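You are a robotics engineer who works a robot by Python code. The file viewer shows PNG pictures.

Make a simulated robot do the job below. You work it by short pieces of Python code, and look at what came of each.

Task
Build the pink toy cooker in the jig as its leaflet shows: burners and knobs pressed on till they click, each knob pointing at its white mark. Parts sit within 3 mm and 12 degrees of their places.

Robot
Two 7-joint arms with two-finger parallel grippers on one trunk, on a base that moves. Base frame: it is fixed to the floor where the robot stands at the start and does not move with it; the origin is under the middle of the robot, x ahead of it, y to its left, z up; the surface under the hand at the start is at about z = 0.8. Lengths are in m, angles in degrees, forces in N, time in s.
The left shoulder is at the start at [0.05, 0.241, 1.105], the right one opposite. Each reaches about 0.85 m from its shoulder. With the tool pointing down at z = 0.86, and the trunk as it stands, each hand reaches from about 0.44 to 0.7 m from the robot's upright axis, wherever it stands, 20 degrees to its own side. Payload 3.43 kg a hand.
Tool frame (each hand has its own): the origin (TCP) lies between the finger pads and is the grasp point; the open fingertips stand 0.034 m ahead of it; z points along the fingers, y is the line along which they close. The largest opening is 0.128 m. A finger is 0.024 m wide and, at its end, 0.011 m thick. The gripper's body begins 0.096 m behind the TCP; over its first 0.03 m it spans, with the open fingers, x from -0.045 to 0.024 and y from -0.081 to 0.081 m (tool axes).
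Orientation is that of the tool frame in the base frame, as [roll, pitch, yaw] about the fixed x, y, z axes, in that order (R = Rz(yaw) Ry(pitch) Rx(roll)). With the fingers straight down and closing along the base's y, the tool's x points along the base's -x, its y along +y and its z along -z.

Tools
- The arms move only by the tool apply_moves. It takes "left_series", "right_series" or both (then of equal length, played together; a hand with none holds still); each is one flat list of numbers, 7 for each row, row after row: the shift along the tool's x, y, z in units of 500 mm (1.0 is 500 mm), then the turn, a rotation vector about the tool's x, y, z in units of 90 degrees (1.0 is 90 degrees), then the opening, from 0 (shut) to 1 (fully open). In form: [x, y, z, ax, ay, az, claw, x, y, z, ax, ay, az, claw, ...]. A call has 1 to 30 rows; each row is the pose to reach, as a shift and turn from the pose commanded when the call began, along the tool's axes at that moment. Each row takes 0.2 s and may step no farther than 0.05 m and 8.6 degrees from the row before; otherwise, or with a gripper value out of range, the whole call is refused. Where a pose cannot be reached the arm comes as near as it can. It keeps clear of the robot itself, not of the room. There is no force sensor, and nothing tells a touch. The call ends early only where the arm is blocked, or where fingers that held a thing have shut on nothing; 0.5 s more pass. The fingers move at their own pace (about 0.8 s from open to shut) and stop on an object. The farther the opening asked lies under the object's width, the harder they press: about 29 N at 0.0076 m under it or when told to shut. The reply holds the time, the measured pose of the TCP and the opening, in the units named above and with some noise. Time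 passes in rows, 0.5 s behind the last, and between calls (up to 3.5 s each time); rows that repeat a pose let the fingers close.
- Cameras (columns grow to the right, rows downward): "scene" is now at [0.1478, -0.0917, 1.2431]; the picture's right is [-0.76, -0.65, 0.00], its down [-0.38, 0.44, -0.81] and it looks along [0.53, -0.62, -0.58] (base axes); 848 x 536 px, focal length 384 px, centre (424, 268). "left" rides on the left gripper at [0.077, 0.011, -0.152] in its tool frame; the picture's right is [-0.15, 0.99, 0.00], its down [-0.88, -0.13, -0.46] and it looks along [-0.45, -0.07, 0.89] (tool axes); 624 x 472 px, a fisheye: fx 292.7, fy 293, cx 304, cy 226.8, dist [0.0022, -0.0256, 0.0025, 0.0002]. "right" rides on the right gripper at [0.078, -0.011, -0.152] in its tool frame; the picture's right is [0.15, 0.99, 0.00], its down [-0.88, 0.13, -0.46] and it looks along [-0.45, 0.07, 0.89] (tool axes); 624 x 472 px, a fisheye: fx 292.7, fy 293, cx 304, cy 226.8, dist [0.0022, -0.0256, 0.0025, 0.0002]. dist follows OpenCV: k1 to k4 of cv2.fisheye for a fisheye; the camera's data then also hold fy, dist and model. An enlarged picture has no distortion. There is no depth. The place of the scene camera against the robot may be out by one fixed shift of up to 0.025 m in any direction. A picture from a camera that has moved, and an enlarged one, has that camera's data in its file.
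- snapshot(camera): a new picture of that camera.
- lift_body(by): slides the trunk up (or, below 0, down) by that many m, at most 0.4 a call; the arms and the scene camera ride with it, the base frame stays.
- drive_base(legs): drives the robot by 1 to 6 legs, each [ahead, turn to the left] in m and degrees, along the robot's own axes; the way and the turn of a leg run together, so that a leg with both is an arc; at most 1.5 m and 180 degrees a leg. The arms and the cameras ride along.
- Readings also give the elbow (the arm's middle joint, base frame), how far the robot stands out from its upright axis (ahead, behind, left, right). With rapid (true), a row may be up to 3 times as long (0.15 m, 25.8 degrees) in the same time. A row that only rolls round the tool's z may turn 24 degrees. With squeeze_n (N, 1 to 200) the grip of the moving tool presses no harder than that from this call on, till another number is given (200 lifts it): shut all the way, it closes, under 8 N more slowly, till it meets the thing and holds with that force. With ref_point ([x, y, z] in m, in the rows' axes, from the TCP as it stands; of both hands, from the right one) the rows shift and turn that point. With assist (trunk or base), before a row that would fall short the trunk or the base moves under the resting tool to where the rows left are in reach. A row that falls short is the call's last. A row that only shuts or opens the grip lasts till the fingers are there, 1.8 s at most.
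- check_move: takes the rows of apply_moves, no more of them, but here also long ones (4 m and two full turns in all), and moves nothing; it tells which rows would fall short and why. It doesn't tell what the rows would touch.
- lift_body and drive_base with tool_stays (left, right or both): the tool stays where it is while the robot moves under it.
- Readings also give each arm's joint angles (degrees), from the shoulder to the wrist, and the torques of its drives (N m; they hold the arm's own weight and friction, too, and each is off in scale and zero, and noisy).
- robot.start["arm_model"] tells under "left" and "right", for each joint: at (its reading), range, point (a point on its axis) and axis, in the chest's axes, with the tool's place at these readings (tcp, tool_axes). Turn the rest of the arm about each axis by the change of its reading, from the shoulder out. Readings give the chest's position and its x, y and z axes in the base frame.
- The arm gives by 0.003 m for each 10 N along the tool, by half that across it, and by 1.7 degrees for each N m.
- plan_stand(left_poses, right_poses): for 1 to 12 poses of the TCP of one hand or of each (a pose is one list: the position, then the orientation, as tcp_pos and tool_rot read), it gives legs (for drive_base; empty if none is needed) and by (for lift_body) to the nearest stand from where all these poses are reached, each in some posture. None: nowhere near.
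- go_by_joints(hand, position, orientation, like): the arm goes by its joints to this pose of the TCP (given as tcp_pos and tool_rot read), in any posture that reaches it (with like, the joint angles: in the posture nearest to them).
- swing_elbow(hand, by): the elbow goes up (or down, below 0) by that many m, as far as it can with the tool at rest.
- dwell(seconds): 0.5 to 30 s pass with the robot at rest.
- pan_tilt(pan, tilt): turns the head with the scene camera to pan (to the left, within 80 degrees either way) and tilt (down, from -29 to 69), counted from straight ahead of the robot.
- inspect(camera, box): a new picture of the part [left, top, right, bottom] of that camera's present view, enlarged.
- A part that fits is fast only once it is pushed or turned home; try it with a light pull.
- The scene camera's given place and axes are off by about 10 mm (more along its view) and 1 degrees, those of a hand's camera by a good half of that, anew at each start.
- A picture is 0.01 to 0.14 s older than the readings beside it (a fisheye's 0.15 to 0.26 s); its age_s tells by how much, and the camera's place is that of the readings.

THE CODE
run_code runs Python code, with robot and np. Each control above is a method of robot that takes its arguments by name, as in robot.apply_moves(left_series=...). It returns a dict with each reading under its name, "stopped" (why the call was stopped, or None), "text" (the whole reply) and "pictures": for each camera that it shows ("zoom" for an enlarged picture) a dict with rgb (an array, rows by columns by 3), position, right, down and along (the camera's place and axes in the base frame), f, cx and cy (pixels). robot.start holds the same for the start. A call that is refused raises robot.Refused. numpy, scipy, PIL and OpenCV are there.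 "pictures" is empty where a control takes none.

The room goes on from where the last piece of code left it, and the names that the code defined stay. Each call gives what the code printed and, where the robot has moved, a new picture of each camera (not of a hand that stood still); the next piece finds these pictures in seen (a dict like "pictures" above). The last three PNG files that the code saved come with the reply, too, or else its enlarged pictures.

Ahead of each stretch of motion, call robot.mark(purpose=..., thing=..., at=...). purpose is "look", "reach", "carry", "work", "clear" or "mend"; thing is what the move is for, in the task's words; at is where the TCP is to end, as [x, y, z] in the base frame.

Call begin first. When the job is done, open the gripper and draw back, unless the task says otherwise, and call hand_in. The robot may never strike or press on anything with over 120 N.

Request:
begin()

```text
The code runs in /workdir/runs/start0.
time: 0.0
left_tcp_pos: [0.3662, -0.0666, 1.0912]
left_tool_rot: [-179.9, -0.1, 179.9]
left_gripper_width: 0.1279
left_joint angles: [113.5, -1.0, -75.4, 79.5, -68.5, 107.1, -93.2]
left_joint torques: [12.25, 4.89, 6.03, -0.16, -0.07, 0.1, -0.13]
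left_elbow: [0.333, 0.2175, 1.2334]
right_tcp_pos: [0.2827, -0.3381, 1.1588]
right_tool_rot: [-180.0, 0.0, -180.0]
right_gripper_width: 0.1279
right_joint angles: [9.8, 128.3, 25.6, 109.6, 139.8, -104.8, 32.2]
right_joint torques: [3.46, 7.22, 3.33, -4.26, 0.02, 0.04, 0.01]
right_elbow: [0.0351, -0.4778, 1.3046]
trunk travel left (down, up): [-0.276, 0.125]
robot x, y, heading: [0.0017, -0.0007, 0.1]
stands out: [0.412, 0.28, 0.294, 0.554]
chest position: [0.0001, -0.0006, 1.1041]
chest axes: [[1.0, 0.0, 0.0], [0.0, 1.0, 0.0], [0.0, 0.0, 1.0]]
head pan, tilt: [-49.7, 35.7]
at 0 s; pictures: scene, right, left
```

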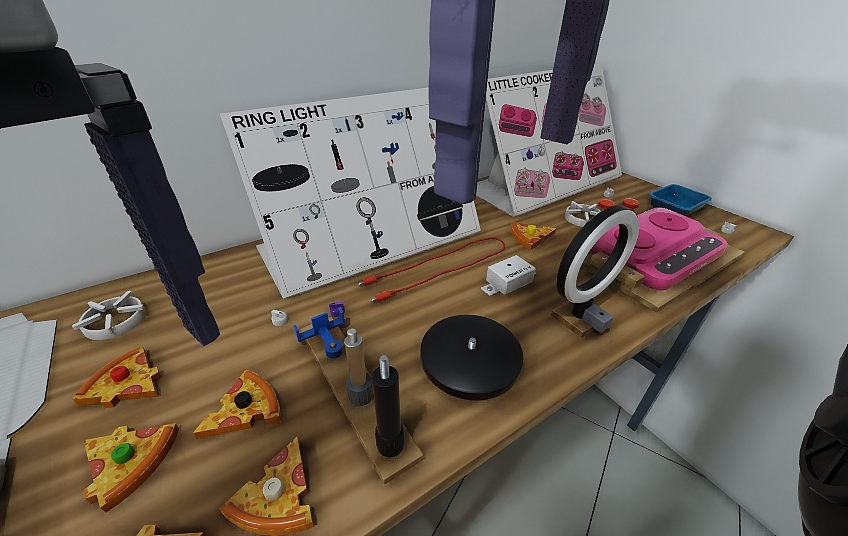

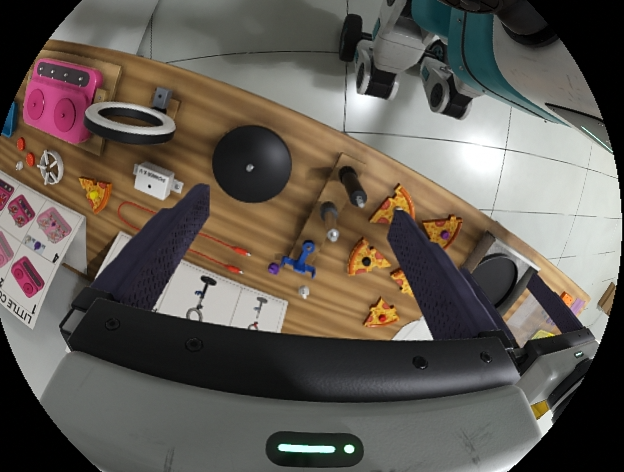

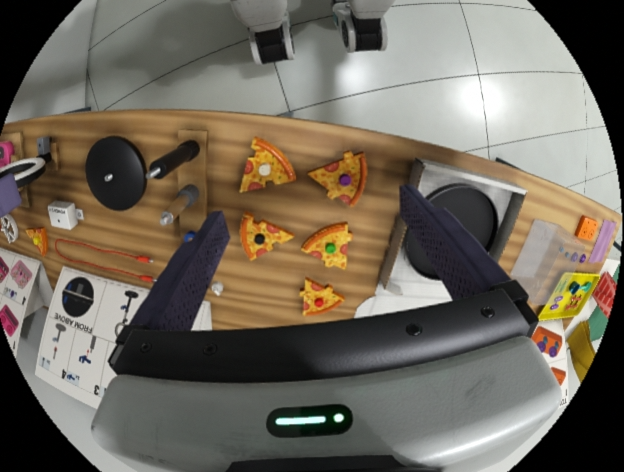

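```python
from PIL import Image
import json
print(robot.start.keys())
print({k:v for k,v in robot.start.items() if k not in('pictures','text')})
for k,p in robot.start['pictures'].items(): print(k,{a:b for a,b in p.items() if a!='rgb'})
def Z(cam,box,name):
    r=robot.inspect(camera=cam,box=box)
    p=r['pictures']['zoom']
    Image.fromarray(p['rgb']).save(name+'.png')
    return p
z1=Z('scene',[470,60,640,220],'a')
z2=Z('scene',[555,175,755,315],'b')
z3=Z('right',[0,40,160,200],'c')
print({a:b for a,b in z1.items() if a!='rgb'},z1['rgb'].shape)
```

```text
dict_keys(['stopped', 'text', 'time', 'left_tcp_pos', 'left_tool_rot', 'left_gripper_width', 'left_joint angles', 'left_joint torques', 'left_elbow', 'right_tcp_pos', 'right_tool_rot', 'right_gripper_width', 'right_joint angles', 'right_joint torques', 'right_elbow', 'trunk travel left (down, up)', 'robot x, y, heading', 'stands out', 'chest position', 'chest axes', 'head pan, tilt', 'pictures', 'arm_model'])
{'stopped': None, 'time': 0.0, 'left_tcp_pos': [0.3662, -0.0666, 1.0912], 'left_tool_rot': [-179.9, -0.1, 179.9], 'left_gripper_width': 0.1279, 'left_joint angles': [113.5, -1.0, -75.4, 79.5, -68.5, 107.1, -93.2], 'left_joint torques': [12.25, 4.89, 6.03, -0.16, -0.07, 0.1, -0.13], 'left_elbow': [0.333, 0.2175, 1.2334], 'right_tcp_pos': [0.2827, -0.3381, 1.1588], 'right_tool_rot': [-180.0, 0.0, -180.0], 'right_gripper_width': 0.1279, 'right_joint angles': [9.8, 128.3, 25.6, 109.6, 139.8, -104.8, 32.2], 'right_joint torques': [3.46, 7.22, 3.33, -4.26, 0.02, 0.04, 0.01], 'right_elbow': [0.0351, -0.4778, 1.3046], 'trunk travel left (down, up)': [-0.276, 0.125], 'robot x, y, heading': [0.0017, -0.0007, 0.1], 'stands out': [0.412, 0.28, 0.294, 0.554], 'chest position': [0.0001, -0.0006, 1.1041], 'chest axes': [[1.0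, 0.0, 0.0], [0.0, 1.0, 0.0], [0.0, 0.0, 1.0]], 'head pan, tilt': [-49.7, 35.7], 'arm_model': {'left': {'at': [113.49, -0.97, -75.39, 79.45, -68.47, 107.1, -93.23], 'range': [[-66.0, 170.0], [-23.0, 147.0], [-147.0, 147.0], [2.0, 144.0], [-164.0, 164.0], [-115.0, 115.0], [-172.0, 172.0]], 'point': [[0.05, 0.1767, 0.0], [0.05, 0.2411, 0.0], [0.1353, 0.2396, 0.0371], [0.332, 0.2165, 0.128], [0.3556, 0.1281, 0.1633], [0.3667, -0.0665, 0.2232], [0.3667, -0.0665, 0.1682]], 'axis': [[0.0, -1.0, 0.0], [-0.3985, 0.0, 0.9172], [-0.917, 0.0169, -0.3985], [0.3817, -0.2523, -0.8892], [-0.0542, 0.9543, -0.294], [0.9984, 0.0567, -0.0002], [0.0002, 0.0, 1.0]], 'slides': [False, False, False, False, False, False, False], 'tcp': [0.3666, -0.0665, -0.0128], 'tool_axes': [[-1.0, -0.0003, 0.0002], [-0.0003, 1.0, 0.0], [-0.0002, 0.0, -1.0]]}, 'right': {'at': [9.79, 128.26, 25.62, 109.57, 139.8, -104.77, 32.24], 'range': [[-66.0, 170.0], [-23.0, 147.0], [-147.0, 147.0], [2.0, 144.0], [-164.0, 164.0], [-115.0, 115.0], [-172.0, 172.0]], 'point': [[0.05, -0.1768, 0.0], [0.05, -0.2412, 0.0], [0.0402, -0.3142, 0.0568], [0.034, -0.4792, 0.1989], [0.1161, -0.4427, 0.2382], [0.283, -0.3376, 0.2903], [0.283, -0.3376, 0.2353]], 'axis': [[0.0, -1.0, 0.0], [-0.9855, 0.0, -0.17], [-0.1053, -0.7852, 0.6103], [-0.5464, 0.5584, 0.6242], [0.8181, 0.5153, 0.2552], [0.5329, -0.8462, -0.0001], [0.0002, 0.0003, -1.0]], 'slides': [False, False, False, False, False, False, False], 'tcp': [0.2831, -0.3376, 0.0543], 'tool_axes': [[-1.0, 0.0007, -0.0002], [0.0007, 1.0, 0.0003], [0.0002, 0.0003, -1.0]]}}}
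scene {'position': array([ 0.1478, -0.0917,  1.2431]), 'right': array([-0.7622, -0.6473,  0.    ]), 'down': array([-0.3774,  0.4444, -0.8125]), 'along': array([ 0.5259, -0.6193, -0.583 ]), 'f': 384.3, 'cx': 424.0, 'cy': 268.0, 'age_s': 0.034}
right {'position': array([ 0.2052, -0.3478,  1.31  ]), 'right': array([-0.1453,  0.9894,  0.0014]), 'down': array([0.8812, 0.1288, 0.4549]), 'along': array([ 0.4499,  0.0673, -0.8906]), 'f': 292.7, 'cx': 304.0, 'cy': 226.8, 'fy': 293.0, 'dist': array([ 0.0022, -0.0256,  0.0025,  0.0002]), 'model': 'fisheye', 'age_s': 0.235}
left {'position': array([ 0.2878, -0.0538,  1.2449]), 'right': array([ 1.462e-01,  9.893e-01, -2.000e-04]), 'down': array([ 0.8808, -0.1302,  0.4553]), 'along': array([ 0.4504, -0.0667, -0.8903]), 'f': 292.7, 'cx': 304.0, 'cy': 226.8, 'fy': 293.0, 'dist': array([ 0.0022, -0.0256,  0.0025,  0.0002]), 'model': 'fisheye', 'age_s': 0.169}
{'position': array([ 0.1478, -0.0917,  1.2431]), 'right': array([-0.7622, -0.6473,  0.    ]), 'down': array([-0.3774,  0.4444, -0.8125]), 'along': array([ 0.5259, -0.6193, -0.583 ]), 'f': 1287.4, 'cx': -14.9, 'cy': 696.8, 'age_s': 0.034} (536, 848, 3)
at 0 s; pictures: a.png, b.png, c.png
```

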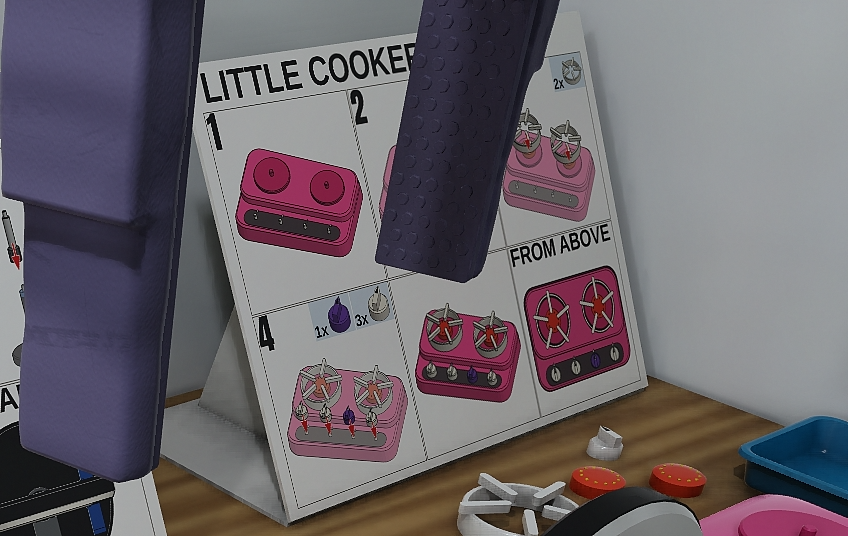

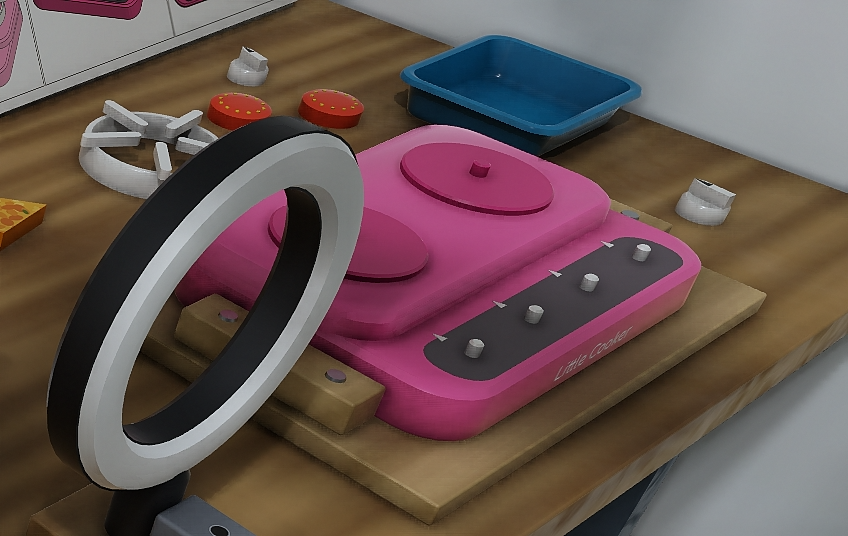

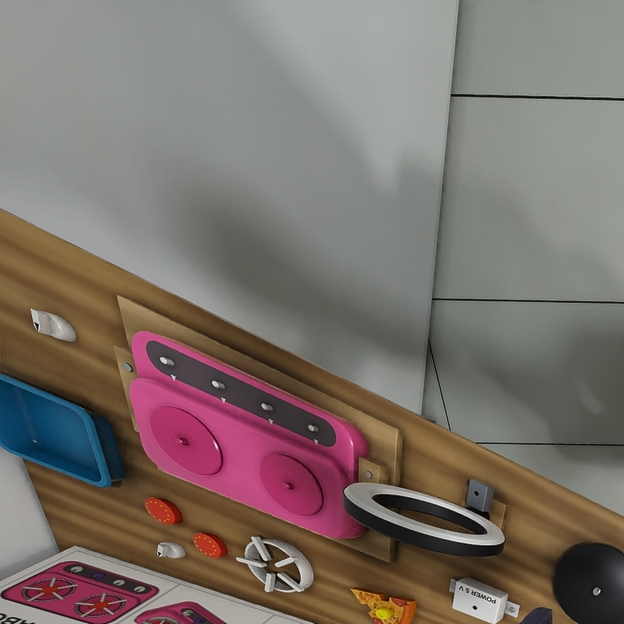

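```python
import cv2
from scipy.spatial.transform import Rotation as Rot
def ray(p,u,v):
    if p.get('model')=='fisheye':
        K=np.array([[p['f'],0,p['cx']],[0,p['fy'],p['cy']],[0,0,1.]])
        xd=(u-p['cx'])/p['f'];yd=(v-p['cy'])/p['fy'];rd=np.hypot(xd,yd)
        k=p['dist'];th=rd
        for _ in range(30):
            th=rd/(1+k[0]*th**2+k[1]*th**4+k[2]*th**6+k[3]*th**8)
        d=np.array([np.sin(th)*xd/rd,np.sin(th)*yd/rd,np.cos(th)])
    else:
        d=np.array([(u-p['cx'])/p['f'],(v-p['cy'])/p['f'],1.])
    w=d[0]*np.array(p['right'])+d[1]*np.array(p['down'])+d[2]*np.array(p['along'])
    return np.array(p['position']),w/np.linalg.norm(w)
def hit(p,u,v,z):
    o,d=ray(p,u,v);return o+d*(z-o[2])/d[2]
def proj(p,X):
    X=np.array(X,float)-np.array(p['position'])
    x=X@p['right'];y=X@p['down'];z=X@p['along']
    if p.get('model')=='fisheye':
        r=np.hypot(x,y);th=np.arctan2(r,z);k=p['dist']
        rd=th*(1+k[0]*th**2+k[1]*th**4+k[2]*th**6+k[3]*th**8)
        return np.stack([p['cx']+p['f']*rd*x/r,p['cy']+p['fy']*rd*y/r],-1)
    return np.stack([p['cx']+p['f']*x/z,p['cy']+p['f']*y/z],-1)
def tri(*obs):
    A=np.zeros((3,3));b=np.zeros(3);rs=[]
    for p,u,v in obs:
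        o,d=ray(p,u,v);M=np.eye(3)-np.outer(d,d);A+=M;b+=M@o;rs.append((o,M))
    X=np.linalg.solve(A,b)
    return X,[round(float(np.linalg.norm(M@(X-o))),4) for o,M in rs]
np.set_printoptions(precision=4,suppress=True)
S0=robot.start['pictures']
sc,R0,L0=S0['scene'],S0['right'],S0['left']
print('white knob',tri((sc,279,318),(R0,304,293),(L0,217,289)))
print('purple',tri((sc,336,310),(R0,273,268)))
print('pizza green',tri((sc,122,451),(L0,330,248)))
print('black base pin',tri((sc,472,341),(R0,249,168),(L0,107,178)))
print('knob R',tri((z2,703,205),(z3,55,326)))
print('knob back',tri((z2,248,68),(z3,170,550)))
print('red1',tri((z2,240,105),(z3,208,545)))
print('red2',tri((z2,332,102),(z3,161,511)))
print('pin',tri((z2,480,165),(z3,180,441)))
print('pins',tri((z2,642,248),(z3,163,360)),tri((z2,475,344),(z3,312,428)))
for n,(u,v) in dict(grate2=(110,322),corner=(795,236),edge1=(385,530),edge2=(640,352),back1=(625,175),back2=(0,310),leaf1=(514,216),leaf2=(622,176),rl1=(284,298),rl2=(481,231)).items():
    print(n,hit(sc,u,v,0.8))
for n,(u,v) in dict(wall1=(655,418),wall2=(790,527),leg=(632,429)).items():
    print(n,hit(sc,u,v,0.0))
z4=Z('scene',[255,285,365,355],'a')
z5=Z('scene',[55,280,165,350],'b')
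z6=Z('right',[0,170,110,330],'c')
```

```text
white knob (array([ 0.6245, -0.2852,  0.8073]), [0.0072, 0.0016, 0.0068])
purple (array([ 0.5604, -0.3588,  0.8184]), [0.0032, 0.0032])
pizza green (array([ 0.5325, -0.0494,  0.8479]), [0.0012, 0.0012])
black base pin (array([ 0.3503, -0.4232,  0.8291]), [0.0116, 0.0021, 0.0099])
knob R (array([ 0.1249, -1.0372,  0.8393]), [0.0079, 0.0079])
knob back (array([ 0.3636, -1.0137,  0.8591]), [0.0048, 0.0048])
red1 (array([ 0.3484, -0.9559,  0.8602]), [0.0046, 0.0046])
red2 (array([ 0.3104, -0.9994,  0.858 ]), [0.0056, 0.0056])
pin (array([ 0.2188, -0.8857,  0.8942]), [0.0071, 0.0071])
pins (array([ 0.1429, -0.8937,  0.8718]), [0.0077, 0.0077]) (array([ 0.1835, -0.7552,  0.8719]), [0.0073, 0.0073])
grate2 [ 0.8442 -0.1095  0.8   ]
corner [-0.0057 -1.1933  0.8   ]
edge1 [ 0.2826 -0.1894  0.8   ]
edge2 [ 0.1565 -0.6078  0.8   ]
back1 [ 0.3985 -1.3135  0.8   ]
back2 [1.0221 0.0029 0.8   ]
leaf1 [ 0.521  -0.8701  0.8   ]
leaf2 [ 0.4028 -1.2998  0.8   ]
rl1 [ 0.6784 -0.3308  0.8   ]
rl2 [ 0.5421 -0.7572  0.8   ]
wall1 [ 0.0379 -1.2447  0.    ]
wall2 [-0.3518 -1.1211  0.    ]
leg [ 0.0876 -1.1464  0.    ]
at 0 s; pictures: a.png, b.png, c.png
```

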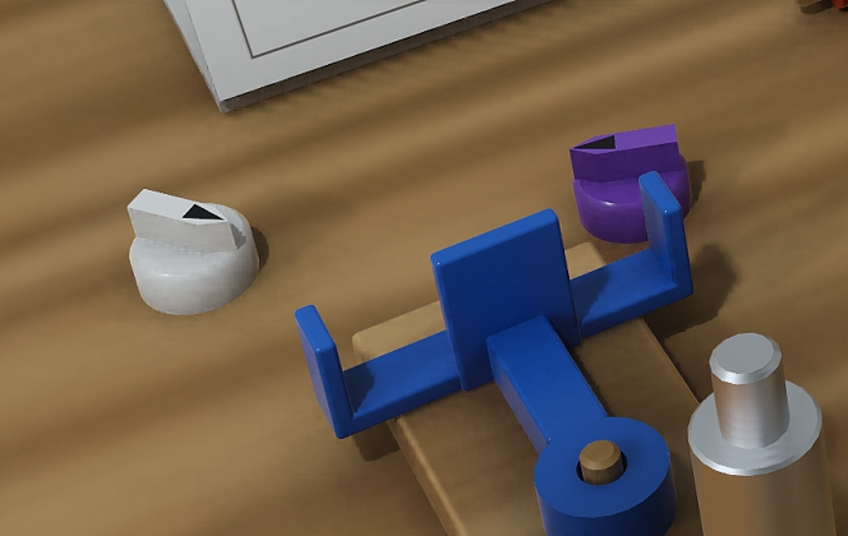

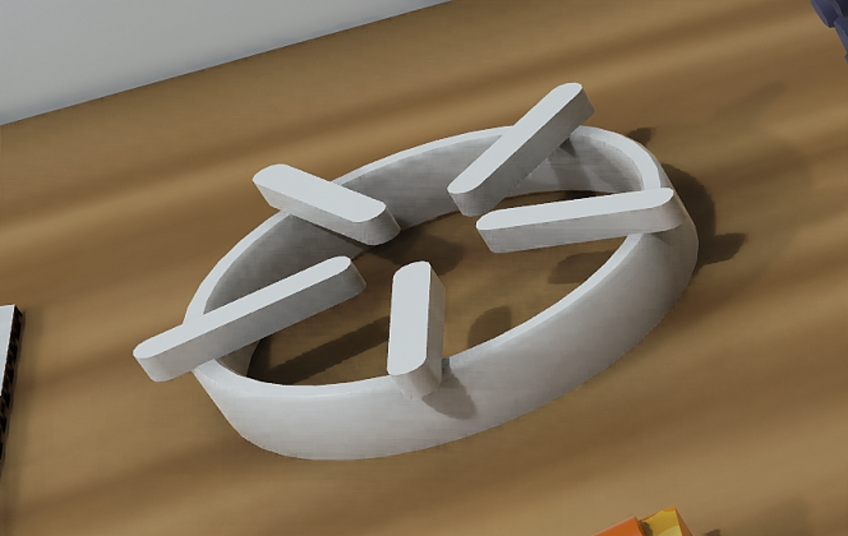

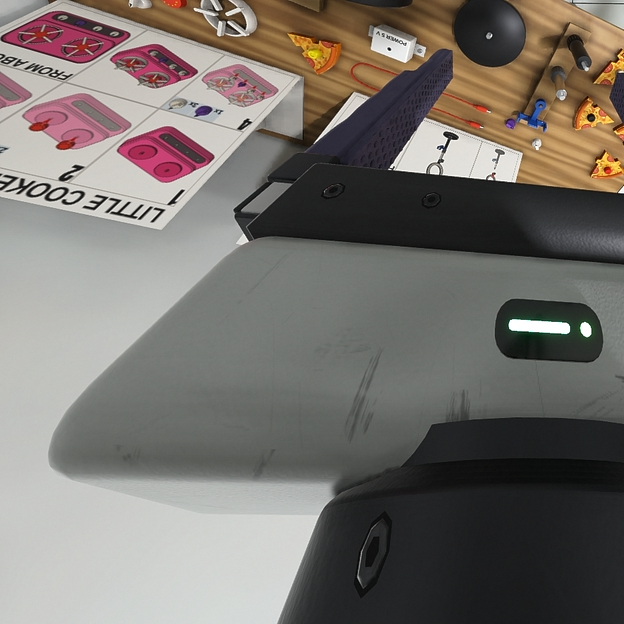

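```python
z7=Z('scene',[548,125,628,190],'a')
z8=Z('right',[0,170,75,310],'b')
z9=Z('right',[100,0,480,200],'c')
```

```text
at 0 s; pictures: a.png, b.png, c.png
```

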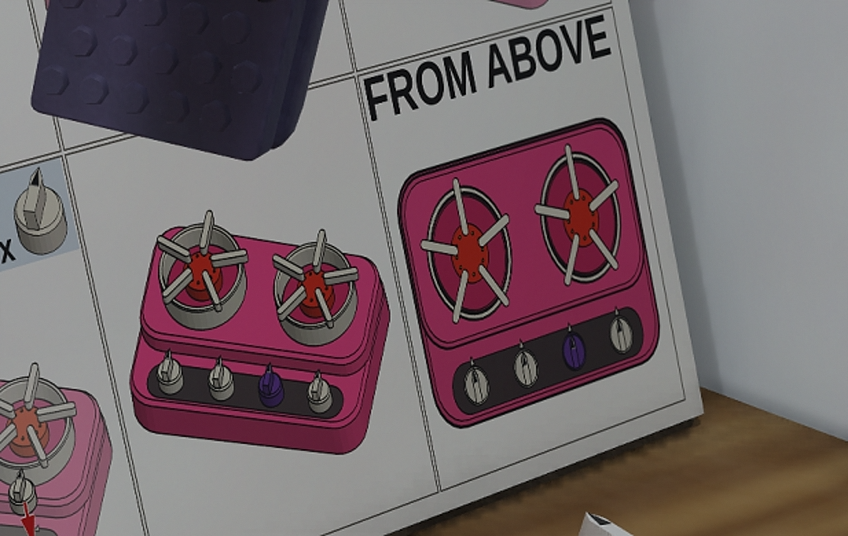

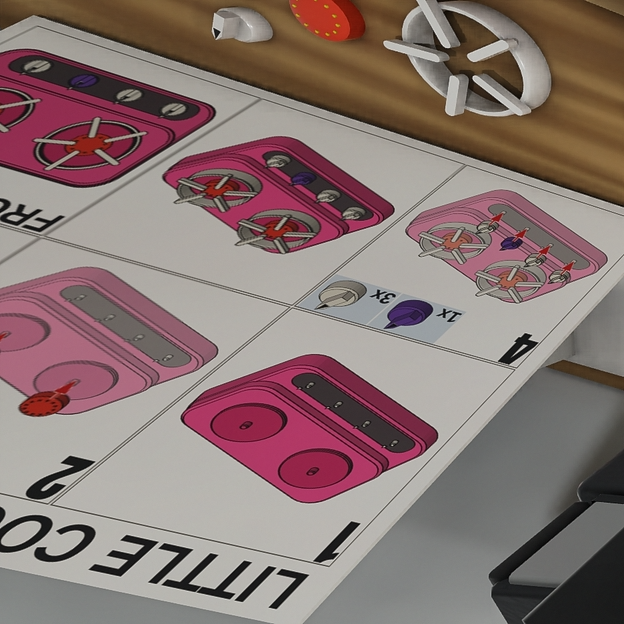

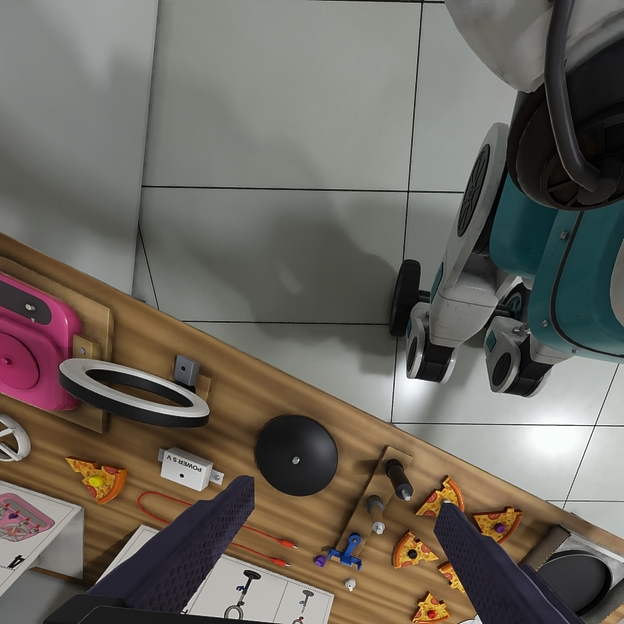

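```python
for u,v in [(157,3),(143,186),(135,288),(411,190),(421,3),(392,423),(145,303)]: print((u,v),hit(z9,u,v,0))
for u,v in [(0,232),(180,321),(392,423),(620,538)]: print('edge',(u,v),hit(z9,u,v,0.81))
print('knee',hit(z9,430,382,0.4),hit(z9,520,397,0.4),'wheel',hit(z9,400,300,0.1))
def rect(p,z,x0,x1,y0,y1,res,org=(0,0),ang=0):
    # top view: up = +x', left = +y' of a frame turned by ang about org
    xs=np.arange(x1,x0,-res);ys=np.arange(y1,y0,-res)
    X,Y=np.meshgrid(xs,ys,indexing='ij');c,s=np.cos(np.radians(ang)),np.sin(np.radians(ang))
    P=np.stack([org[0]+c*X-s*Y,org[1]+s*X+c*Y,np.full_like(X,z)],-1)
    uv=proj(p,P).astype(np.float32)
    return cv2.remap(p['rgb'],uv[...,0],uv[...,1],cv2.INTER_CUBIC)
zl=Z('left',[180,120,400,330],'a')
zr=Z('right',[250,150,470,345],'b')
zs=Z('scene',[60,280,440,536],'c')
```

```text
(157, 3) [-0.5923 -0.9847  0.    ]
(143, 186) [-0.2296 -1.0837  0.    ]
(135, 288) [ 0.0454 -1.1594  0.    ]
(411, 190) [-0.3466 -0.2274  0.    ]
(421, 3) [-0.6955 -0.2863  0.    ]
(392, 423) [ 0.3704 -0.1355  0.    ]
(145, 303) [ 0.0859 -1.1313  0.    ]
edge (0, 232) [ 0.1098 -0.8193  0.81  ]
edge (180, 321) [ 0.1742 -0.6005  0.81  ]
edge (392, 423) [ 0.2683 -0.2668  0.81  ]
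edge (620, 538) [0.4204 0.2393 0.81  ]
knee [ 0.1938 -0.1163  0.4   ] [0.1939 0.1558 0.4   ] wheel [-0.0401 -0.2097  0.1   ]
at 0 s; pictures: a.png, b.png, c.png
```

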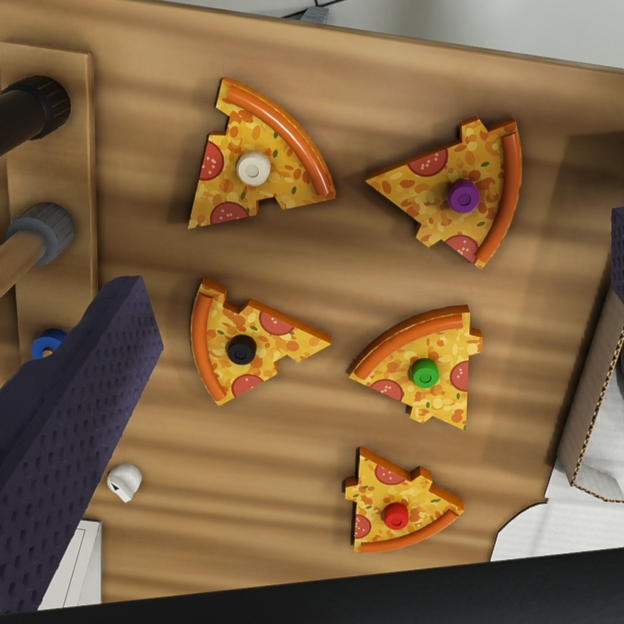

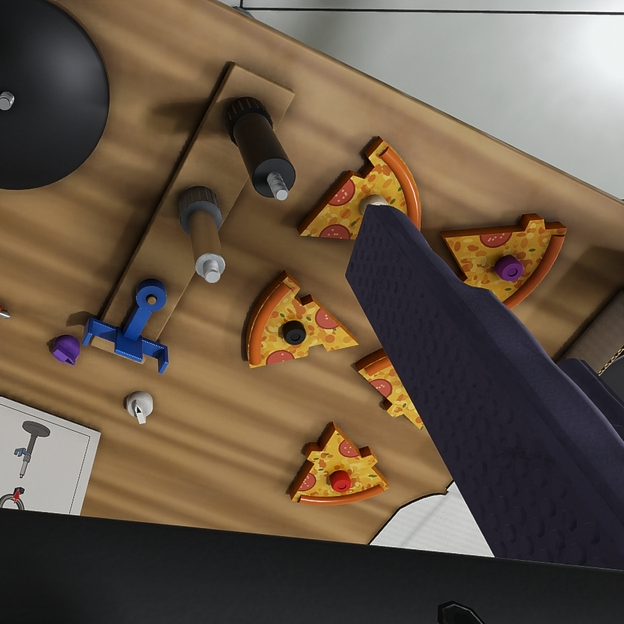

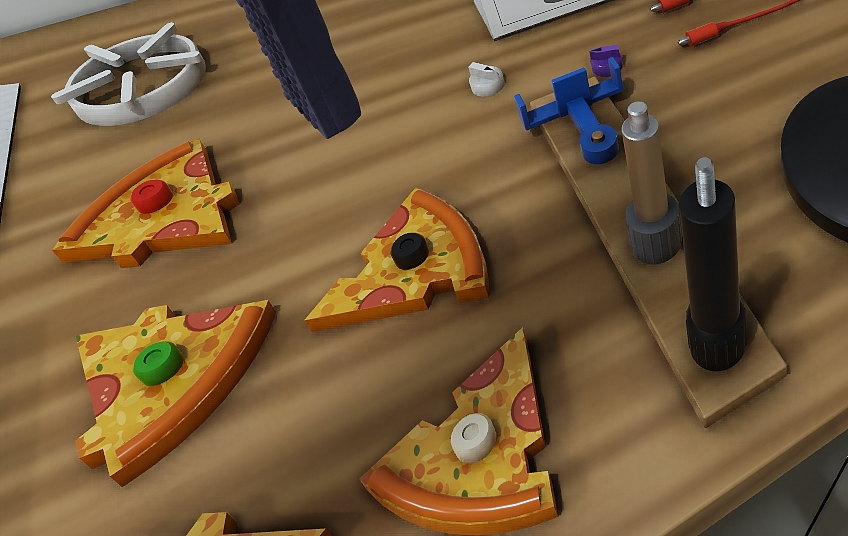

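```python
import time
t0=time.time()
def grab(cam,box):
    return robot.inspect(camera=cam,box=[int(b) for b in box])['pictures']['zoom']
def save(p,name):
    Image.fromarray(p['rgb'] if isinstance(p,dict) else p).save(name+'.png')
pts=[((189,228),(299,234),(521,328)),((331,342),(358,344),(306,321)),((220,404),(250,366),(416,188)),((205,281),(286,273),(487,284)),
((359,450),(333,425),(229,233)),((356,551),(293,501),(198,140)),((464,511),(388,485),(53,248)),((348,376),(353,367),(270,300)),((102,522),(101,432),(495,36))]
for a,b,c in pts:
    print(tri((zl,*a),(zr,*b)),tri((zl,*a),(zs,*c)),tri((zr,*b),(zs,*c)))
fl1=grab('left',[185,190,255,260]);fl2=grab('left',[380,165,450,235])
fr1=grab('right',[165,165,235,235]);fr2=grab('right',[365,190,435,260])
save(np.hstack([fl1['rgb'],fl2['rgb']]),'a');save(np.hstack([fr1['rgb'],fr2['rgb']]),'b')
print({a:b for a,b in fl1.items() if a!='rgb'})
r=robot.snapshot(camera='left');print(r.keys());print(r['text'])
print(time.time()-t0)
```

```text
(array([ 0.4358, -0.1828,  0.7953]), [0.0008, 0.0008]) (array([ 0.4372, -0.1868,  0.7974]), [0.0042, 0.0042]) (array([ 0.4282, -0.1878,  0.8123]), [0.0008, 0.0008])
(array([ 0.5295, -0.1068,  0.7993]), [0.0002, 0.0002]) (array([ 0.5192, -0.1072,  0.8196]), [0.0029, 0.0029]) (array([ 0.5245, -0.111 ,  0.8116]), [0.0023, 0.0023])
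(array([ 0.5693, -0.1938,  0.7957]), [0.0003, 0.0003]) (array([ 0.5559, -0.1922,  0.8214]), [0.0062, 0.0062]) (array([ 0.5555, -0.1994,  0.8205]), [0.0035, 0.0035])
(array([ 0.4753, -0.183 ,  0.7902]), [0.0008, 0.0008]) (array([ 0.4729, -0.1864,  0.8029]), [0.0067, 0.0067]) (array([ 0.4628, -0.1904,  0.8168]), [0.002, 0.002])
(array([ 0.6254, -0.1015,  0.7944]), [0.0, 0.0]) (array([ 0.5931, -0.1007,  0.8394]), [0.004, 0.004]) (array([ 0.6158, -0.1072,  0.814 ]), [0.0053, 0.0053])
(array([ 0.7197, -0.1177,  0.8001]), [0.0008, 0.0008]) (array([ 0.6707, -0.1149,  0.8519]), [0.0048, 0.0048]) (array([ 0.7064, -0.1233,  0.8213]), [0.0053, 0.0053])
(array([ 0.6894, -0.0294,  0.7989]), [0.0013, 0.0013]) (array([ 0.6402, -0.0344,  0.856 ]), [0.002, 0.002]) (array([ 0.681 , -0.0341,  0.8159]), [0.0075, 0.0075])
(array([ 0.5613, -0.1   ,  0.7911]), [0.0011, 0.0011]) (array([ 0.5429, -0.0995,  0.8253]), [0.0028, 0.0028]) (array([ 0.5547, -0.1044,  0.8071]), [0.0052, 0.0052])
(array([ 0.672 , -0.3158,  0.7864]), [0.0003, 0.0003]) (array([ 0.6496, -0.3093,  0.8193]), [0.0108, 0.0108]) (array([ 0.6404, -0.3167,  0.8283]), [0.0042, 0.0042])
{'position': array([ 0.2878, -0.0538,  1.2449]), 'right': array([ 0.1462,  0.9893, -0.0002]), 'down': array([ 0.8808, -0.1302,  0.4553]), 'along': array([ 0.4504, -0.0667, -0.8903]), 'f': 2327.8, 'cx': 1012.6, 'cy': 327.3, 'age_s': 0.169}
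dict_keys(['stopped', 'text', 'taken', 'pictures'])
taken
6.375683546066284
at 0 s; pictures: a.png, b.png
```

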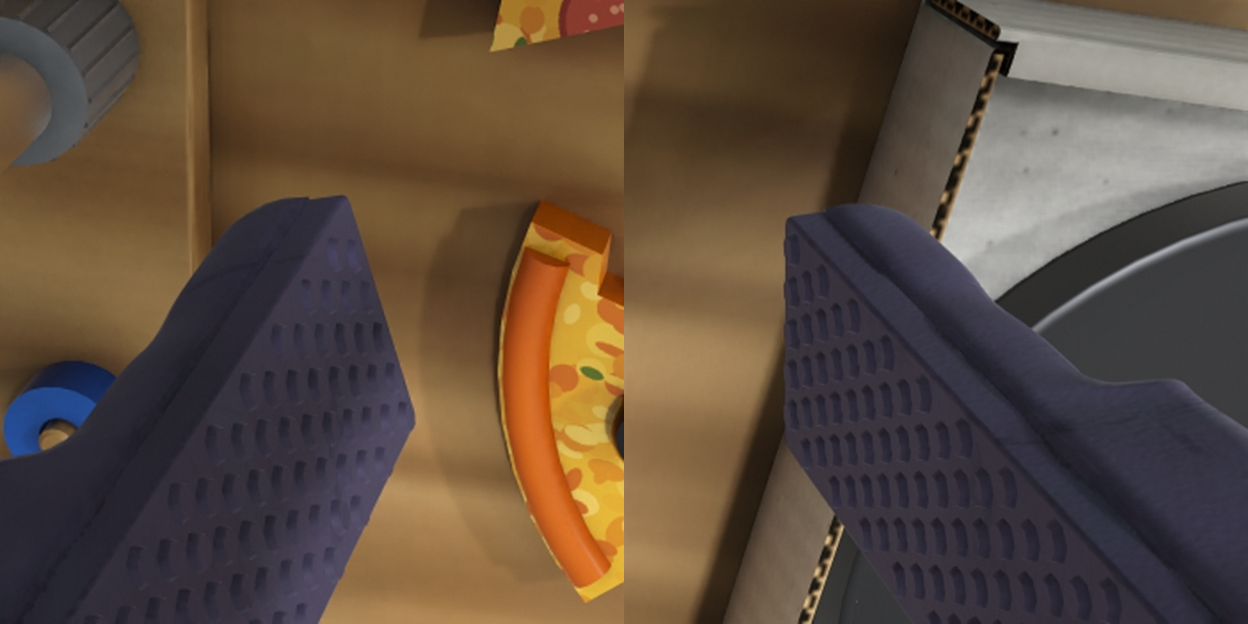

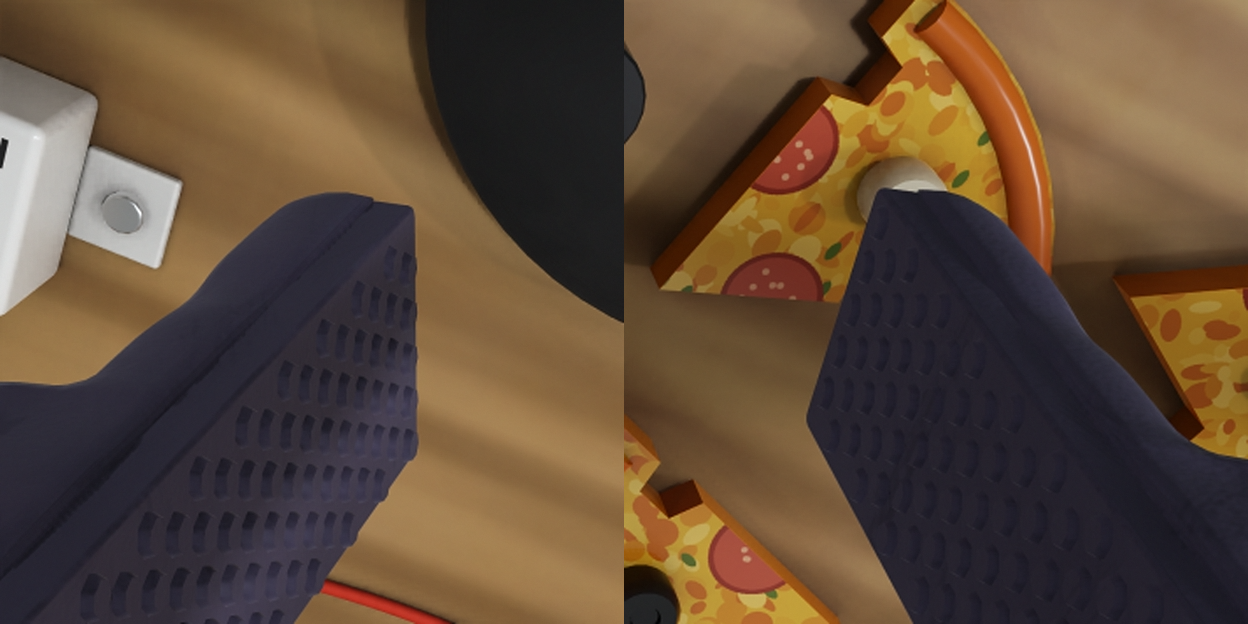

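```python
from scipy.optimize import least_squares
import pickle
def RT(r,h):
    return Rot.from_euler('xyz',r[h+'_tool_rot'],degrees=True).as_matrix(),np.array(r[h+'_tcp_pos'])
def camR(p): return np.array([p['right'],p['down'],p['along']]).T
MOUNT={}
for h in('left','right'):
    R,t=RT(robot.start,h);p=S0[h]
    MOUNT[h]=(R.T@camR(p),R.T@(p['position']-t));print(h,MOUNT[h])
for h,(a,b) in dict(left=(fl1,fl2),right=(fr1,fr2)).items():
    R,t=RT(robot.start,h)
    for p,y in((a,-0.064),(b,0.064)):
        print(h,y,[proj(p,t+R@[x,y,0.034]) for x in(0.012,-0.012)])
def tiles(cam,x0,x1,y0,y1,s,sy=None):
    sy=sy or s
    nx=max(1,int(np.ceil((x1-x0)/s)));ny=max(1,int(np.ceil((y1-y0)/sy)))
    out=[]
    for x in np.linspace(x0,x1-s,nx):
        for y in np.linspace(y0,y1-sy,ny):
            out.append(grab(cam,[x,y,x+s,y+sy]))
    return out
t0=time.time()
V={}
V['s0']=dict(cam='scene',ps=tiles('scene',0,848,60,536,283,179))
V['l0']=dict(cam='left',ps=tiles('left',10,430,110,370,140))
V['r0']=dict(cam='right',ps=tiles('right',10,480,60,340,140))
print(time.time()-t0)
```

```text
left (array([[-0.1445, -0.8802, -0.4521],
       [ 0.9896, -0.1295, -0.0644],
       [-0.0018, -0.4566,  0.8896]]), array([ 0.0787,  0.0124, -0.1536]))
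right (array([[ 0.1453, -0.8812, -0.4499],
       [ 0.9894,  0.1288,  0.0673],
       [-0.0014, -0.4549,  0.8906]]), array([ 0.0775, -0.0097, -0.1512]))
left -0.064 [array([248.4188, 130.6464]), array([325.3115, 371.7681])]
left 0.064 [array([ 98.8493, 157.1129]), array([ 99.7585, 399.8626])]
right -0.064 [array([419.3651, 147.2597]), array([420.5378, 399.2193])]
right 0.064 [array([242.1003, 130.8685]), array([166.6306, 372.0356])]
22.45943808555603
at 0 s; pictures: 039_zoom.png, 040_zoom.png, 041_zoom.png
```

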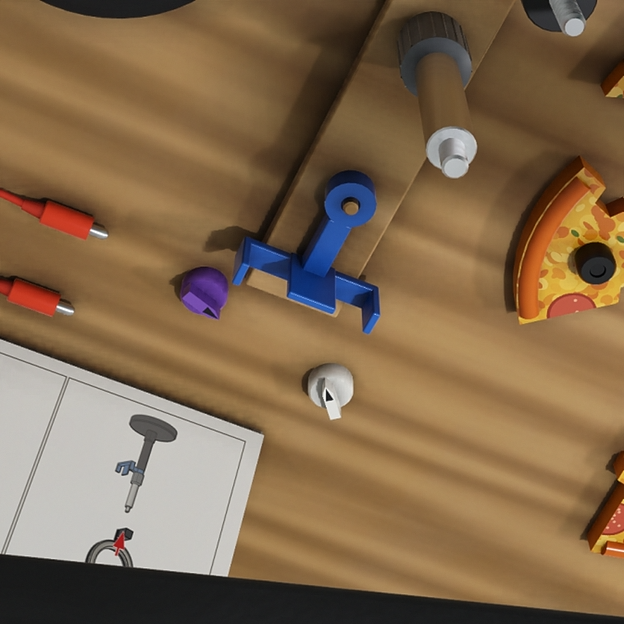

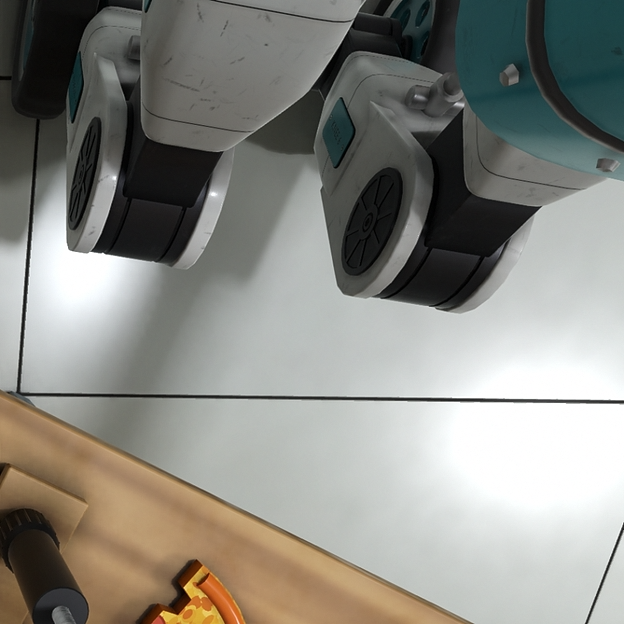

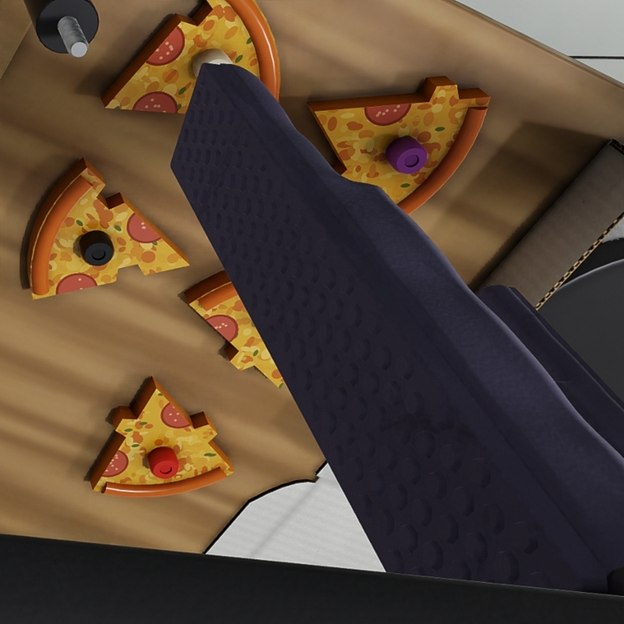

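```python
CAL={c:np.zeros(6) for c in('scene','left','right')}   # shift, rotvec in camera frame
def fix(p,cam,extra=None):
    q=dict(p);R=Rot.from_matrix(camR(p)).as_matrix();d=CAL[cam]+(0 if extra is None else extra)
    q['position']=np.array(p['position'])+R@d[:3];R2=R@Rot.from_rotvec(d[3:]).as_matrix()
    q['right'],q['down'],q['along']=R2.T;return q
def mosaic(ps,z,x0,x1,y0,y1,res,ang=0):
    xs=np.arange(x1,x0,-res);ys=np.arange(y1,y0,-res)
    X,Y=np.meshgrid(xs,ys,indexing='ij');c,s=np.cos(np.radians(ang)),np.sin(np.radians(ang))
    P=np.stack([c*X-s*Y,s*X+c*Y,np.full_like(X,z)],-1)
    out=np.zeros(X.shape+(3,),np.uint8)
    for p in sorted(ps,key=lambda p:p['f']):
        uv=proj(p,P).astype(np.float32);H,W=p['rgb'].shape[:2]
        m=(uv[...,0]>1)&(uv[...,0]<W-2)&(uv[...,1]>1)&(uv[...,1]<H-2)&((P-p['position'])@p['along']>0.01)
        im=cv2.remap(p['rgb'],uv[...,0],uv[...,1],cv2.INTER_CUBIC);out[m]=im[m]
    return out,P
sift=cv2.SIFT_create(contrastThreshold=0.02)
def feats(v,z,box,res):
    ps=[fix(p,v['cam']) for p in v['ps']]
    im,P=mosaic(ps,z,*box,res)
    g=cv2.GaussianBlur(cv2.cvtColor(im,cv2.COLOR_RGB2GRAY),(0,0),0.7)
    k,d=sift.detectAndCompute(g,None)
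    xy=np.array([a.pt for a in k])-0.25
    W=np.stack([box[1]-xy[:,1]*res,box[3]-xy[:,0]*res,np.full(len(xy),z)],1)
    r=(W-ps[0]['position'])@camR(ps[0]);r/=np.linalg.norm(r,axis=1)[:,None]
    return dict(W=W,r=r,d=d,im=im,a=np.array([a.angle for a in k]),s=np.array([a.size for a in k]))
def match(A,B,gate=0.05):
    m=cv2.BFMatcher().knnMatch(A['d'],B['d'],k=2);out=[]
    for a,b in m:
        i,j=a.queryIdx,a.trainIdx
        if a.distance<0.75*b.distance and np.linalg.norm(A['W'][i]-B['W'][j])<gate and abs((A['a'][i]-B['a'][j]+180)%360-180)<20 and A['s'][i]<25: out.append((i,j))
    return np.array(out).reshape(-1,2)
F={k:feats(V[k],0.8,(0.05,0.9,-1.15,0.15),0.0005) for k in V}
for a,b in(('s0','l0'),('s0','r0'),('l0','r0')):
    m=match(F[a],F[b]);print(a,b,len(m),F[a]['W'][m[:,0]].min(0),F[a]['W'][m[:,0]].max(0))
save(np.vstack([cv2.resize(F[k]['im'],None,fx=.3,fy=.3,interpolation=cv2.INTER_AREA) for k in F]),'a')
```

```text
s0 l0 398 [ 0.1823 -0.7532  0.8   ] [0.7362 0.0387 0.8   ]
s0 r0 344 [ 0.1647 -0.9918  0.8   ] [0.7515 0.0352 0.8   ]
l0 r0 430 [ 0.1937 -1.1344  0.8   ] [0.742  0.1142 0.8   ]
at 0 s; pictures: a.png
```

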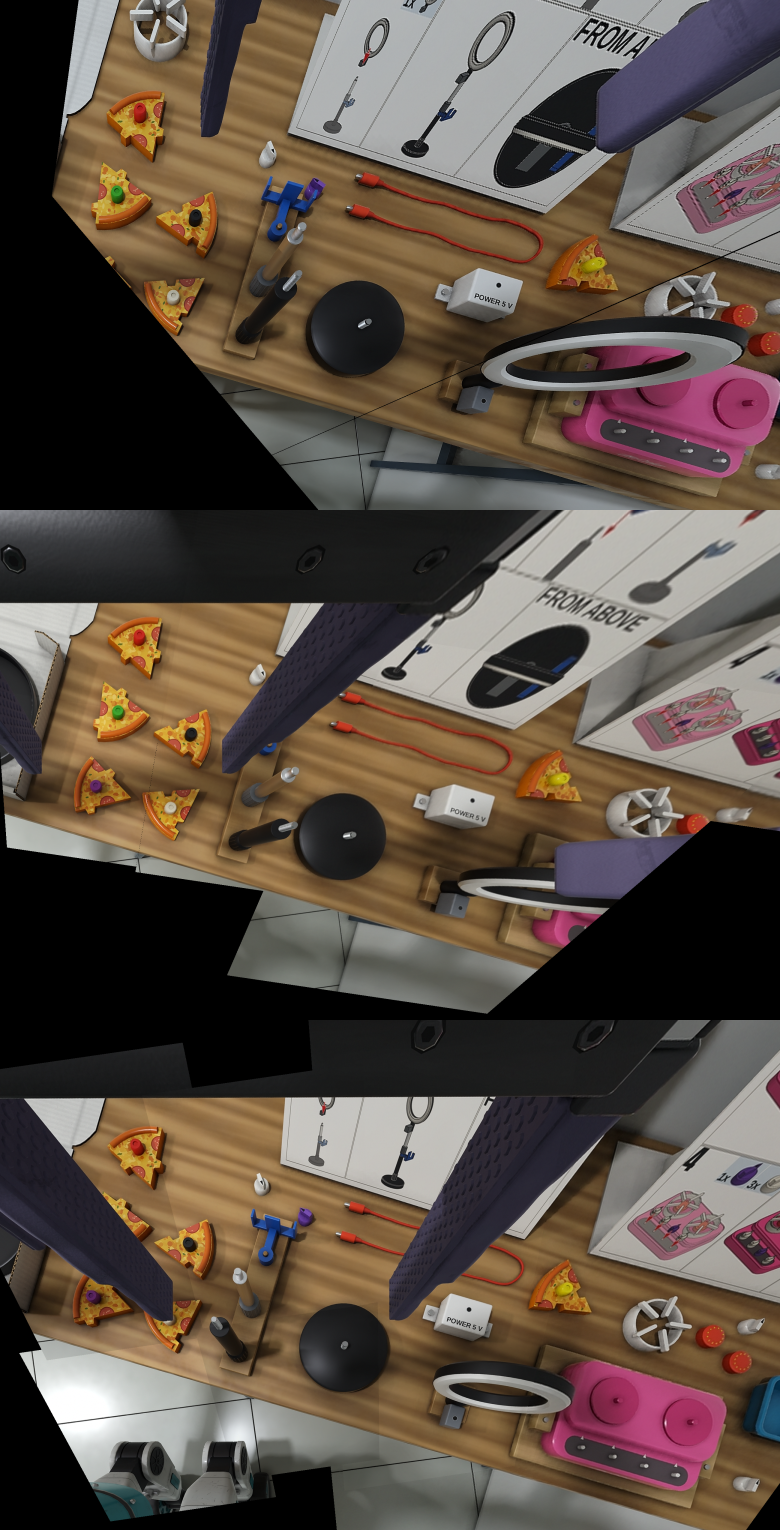

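```python
def cray(p,u,v):
    o,d=ray(p,u,v);return d@Rot.from_matrix(camR(p)).as_matrix()
NOM={'left':(MOUNT['left'][0],np.array([0.0773,0.011,-0.152])),'right':(MOUNT['right'][0],np.array([0.0776,-0.011,-0.152]))}
FING={'left':[(cray(fl1,345,197),(0.012,-0.064)),(cray(fl1,414,424),(-0.012,-0.064)),(cray(fl2,164,217),(0.012,0.064)),(cray(fl2,163,445),(-0.012,0.064))],
'right':[(cray(fr1,412,207),(0.012,-0.064)),(cray(fr1,415,452),(-0.012,-0.064)),(cray(fr2,254,190),(0.012,0.064)),(cray(fr2,183,419),(-0.012,0.064))]}
def tracks(F,pairs,gate=0.05):
    par={}
    def f(x):
        while par.setdefault(x,x)!=x:x=par[x]
        return x
    for a,b in pairs:
        for i,j in match(F[a],F[b],gate): par[f((a,i))]=f((b,j))
    g={}
    for x in list(par): g.setdefault(f(x),[]).append(x)
    return [[(k,F[k]['r'][i]) for k,i in t] for t in g.values() if len({k for k,i in t})==len(t)]
def multi_tri(O,D,pid,n):
    M=np.eye(3)[None]-D[:,:,None]*D[:,None,:]
    A=np.zeros((n,3,3));b=np.zeros((n,3));np.add.at(A,pid,M);np.add.at(b,pid,np.einsum('nij,nj->ni',M,O))
    X=np.linalg.solve(A+1e-9*np.eye(3),b[...,None])[...,0];e=np.einsum('nij,nj->ni',M,X[pid]-O);return X,e
T=tracks(F,(('s0','l0'),('s0','r0'),('l0','r0')))
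names=['s0','l0','r0'];cams=['scene','left','right']
def solve0(T,level=None):
    vid=np.array([names.index(k) for t in T for k,r in t]);rr=np.array([r for t in T for k,r in t]);pid=np.array([i for i,t in enumerate(T) for _ in t])
    def model(x):
        Os=[];Rs=[]
        for i,k in enumerate(names):
            CAL[cams[i]]=x[6*i:6*i+6];q=fix(V[k]['ps'][0],cams[i]);Os.append(q['position']);Rs.append(camR(q))
        return multi_tri(np.array(Os)[vid],np.einsum('nij,nj->ni',np.array(Rs)[vid],rr),pid,len(T))
    def res(x):
        X,e=model(x);e=e/0.0003;n2=(e**2).sum(1)[:,None]+1e-12;e=e*np.sqrt(np.log1p(n2)/n2)
        o=[e.ravel(),x[0:3]/0.012,x[3:6]/0.012,x[6:9]/0.004,x[9:12]/0.007,x[12:15]/0.004,x[15:18]/0.007]
        for h in('left','right'):
            R,t=NOM[h];t=t+R@CAL[h][:3];R=R@Rot.from_rotvec(CAL[h][3:]).as_matrix()
            for r,(a,b) in FING[h]: o.append(np.cross(R@r,np.array([a,b,0.034])-t)/0.002)
        if level is not None:
            dz=(X[level,2]-np.median(X[level,2]))/0.002;o.append(np.sign(dz)*np.sqrt(np.log1p(dz**2)))
        return np.concatenate(o)
    s=least_squares(res,np.concatenate([CAL[c] for c in cams]),x_scale=0.01);X,e=model(s.x)
    err=np.zeros(len(T));np.maximum.at(err,pid,np.linalg.norm(e,axis=1));return X,err
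X,err=solve0(T);print(CAL,np.percentile(err,[50,75,90]))
T=[t for t,e in zip(T,err) if e<0.0007];X,err=solve0(T);print(CAL,len(T),np.percentile(err,[50,75,90]))
import matplotlib
```

```text
{'scene': array([-0.0087,  0.0081,  0.0231, -0.0121,  0.0053, -0.007 ]), 'left': array([-0.0054, -0.0048, -0.0055,  0.0019, -0.0051, -0.0014]), 'right': array([ 0.0013, -0.0048,  0.0033, -0.0006,  0.0017,  0.0009])} [0.0001 0.0001 0.0003]
{'scene': array([-0.0088,  0.0082,  0.0229, -0.0121,  0.0055, -0.0072]), 'left': array([-0.0051, -0.0047, -0.0055,  0.0021, -0.0054, -0.0015]), 'right': array([ 0.0012, -0.0049,  0.0031, -0.0006,  0.0013,  0.0008])} 776 [0.0001 0.0001 0.0002]
Traceback (most recent call last):
  File "code8", line 43, in <module>
    import matplotlib
ModuleNotFoundError: No module named 'matplotlib'
at 0 s; pictures: none, as the robot has not moved
```

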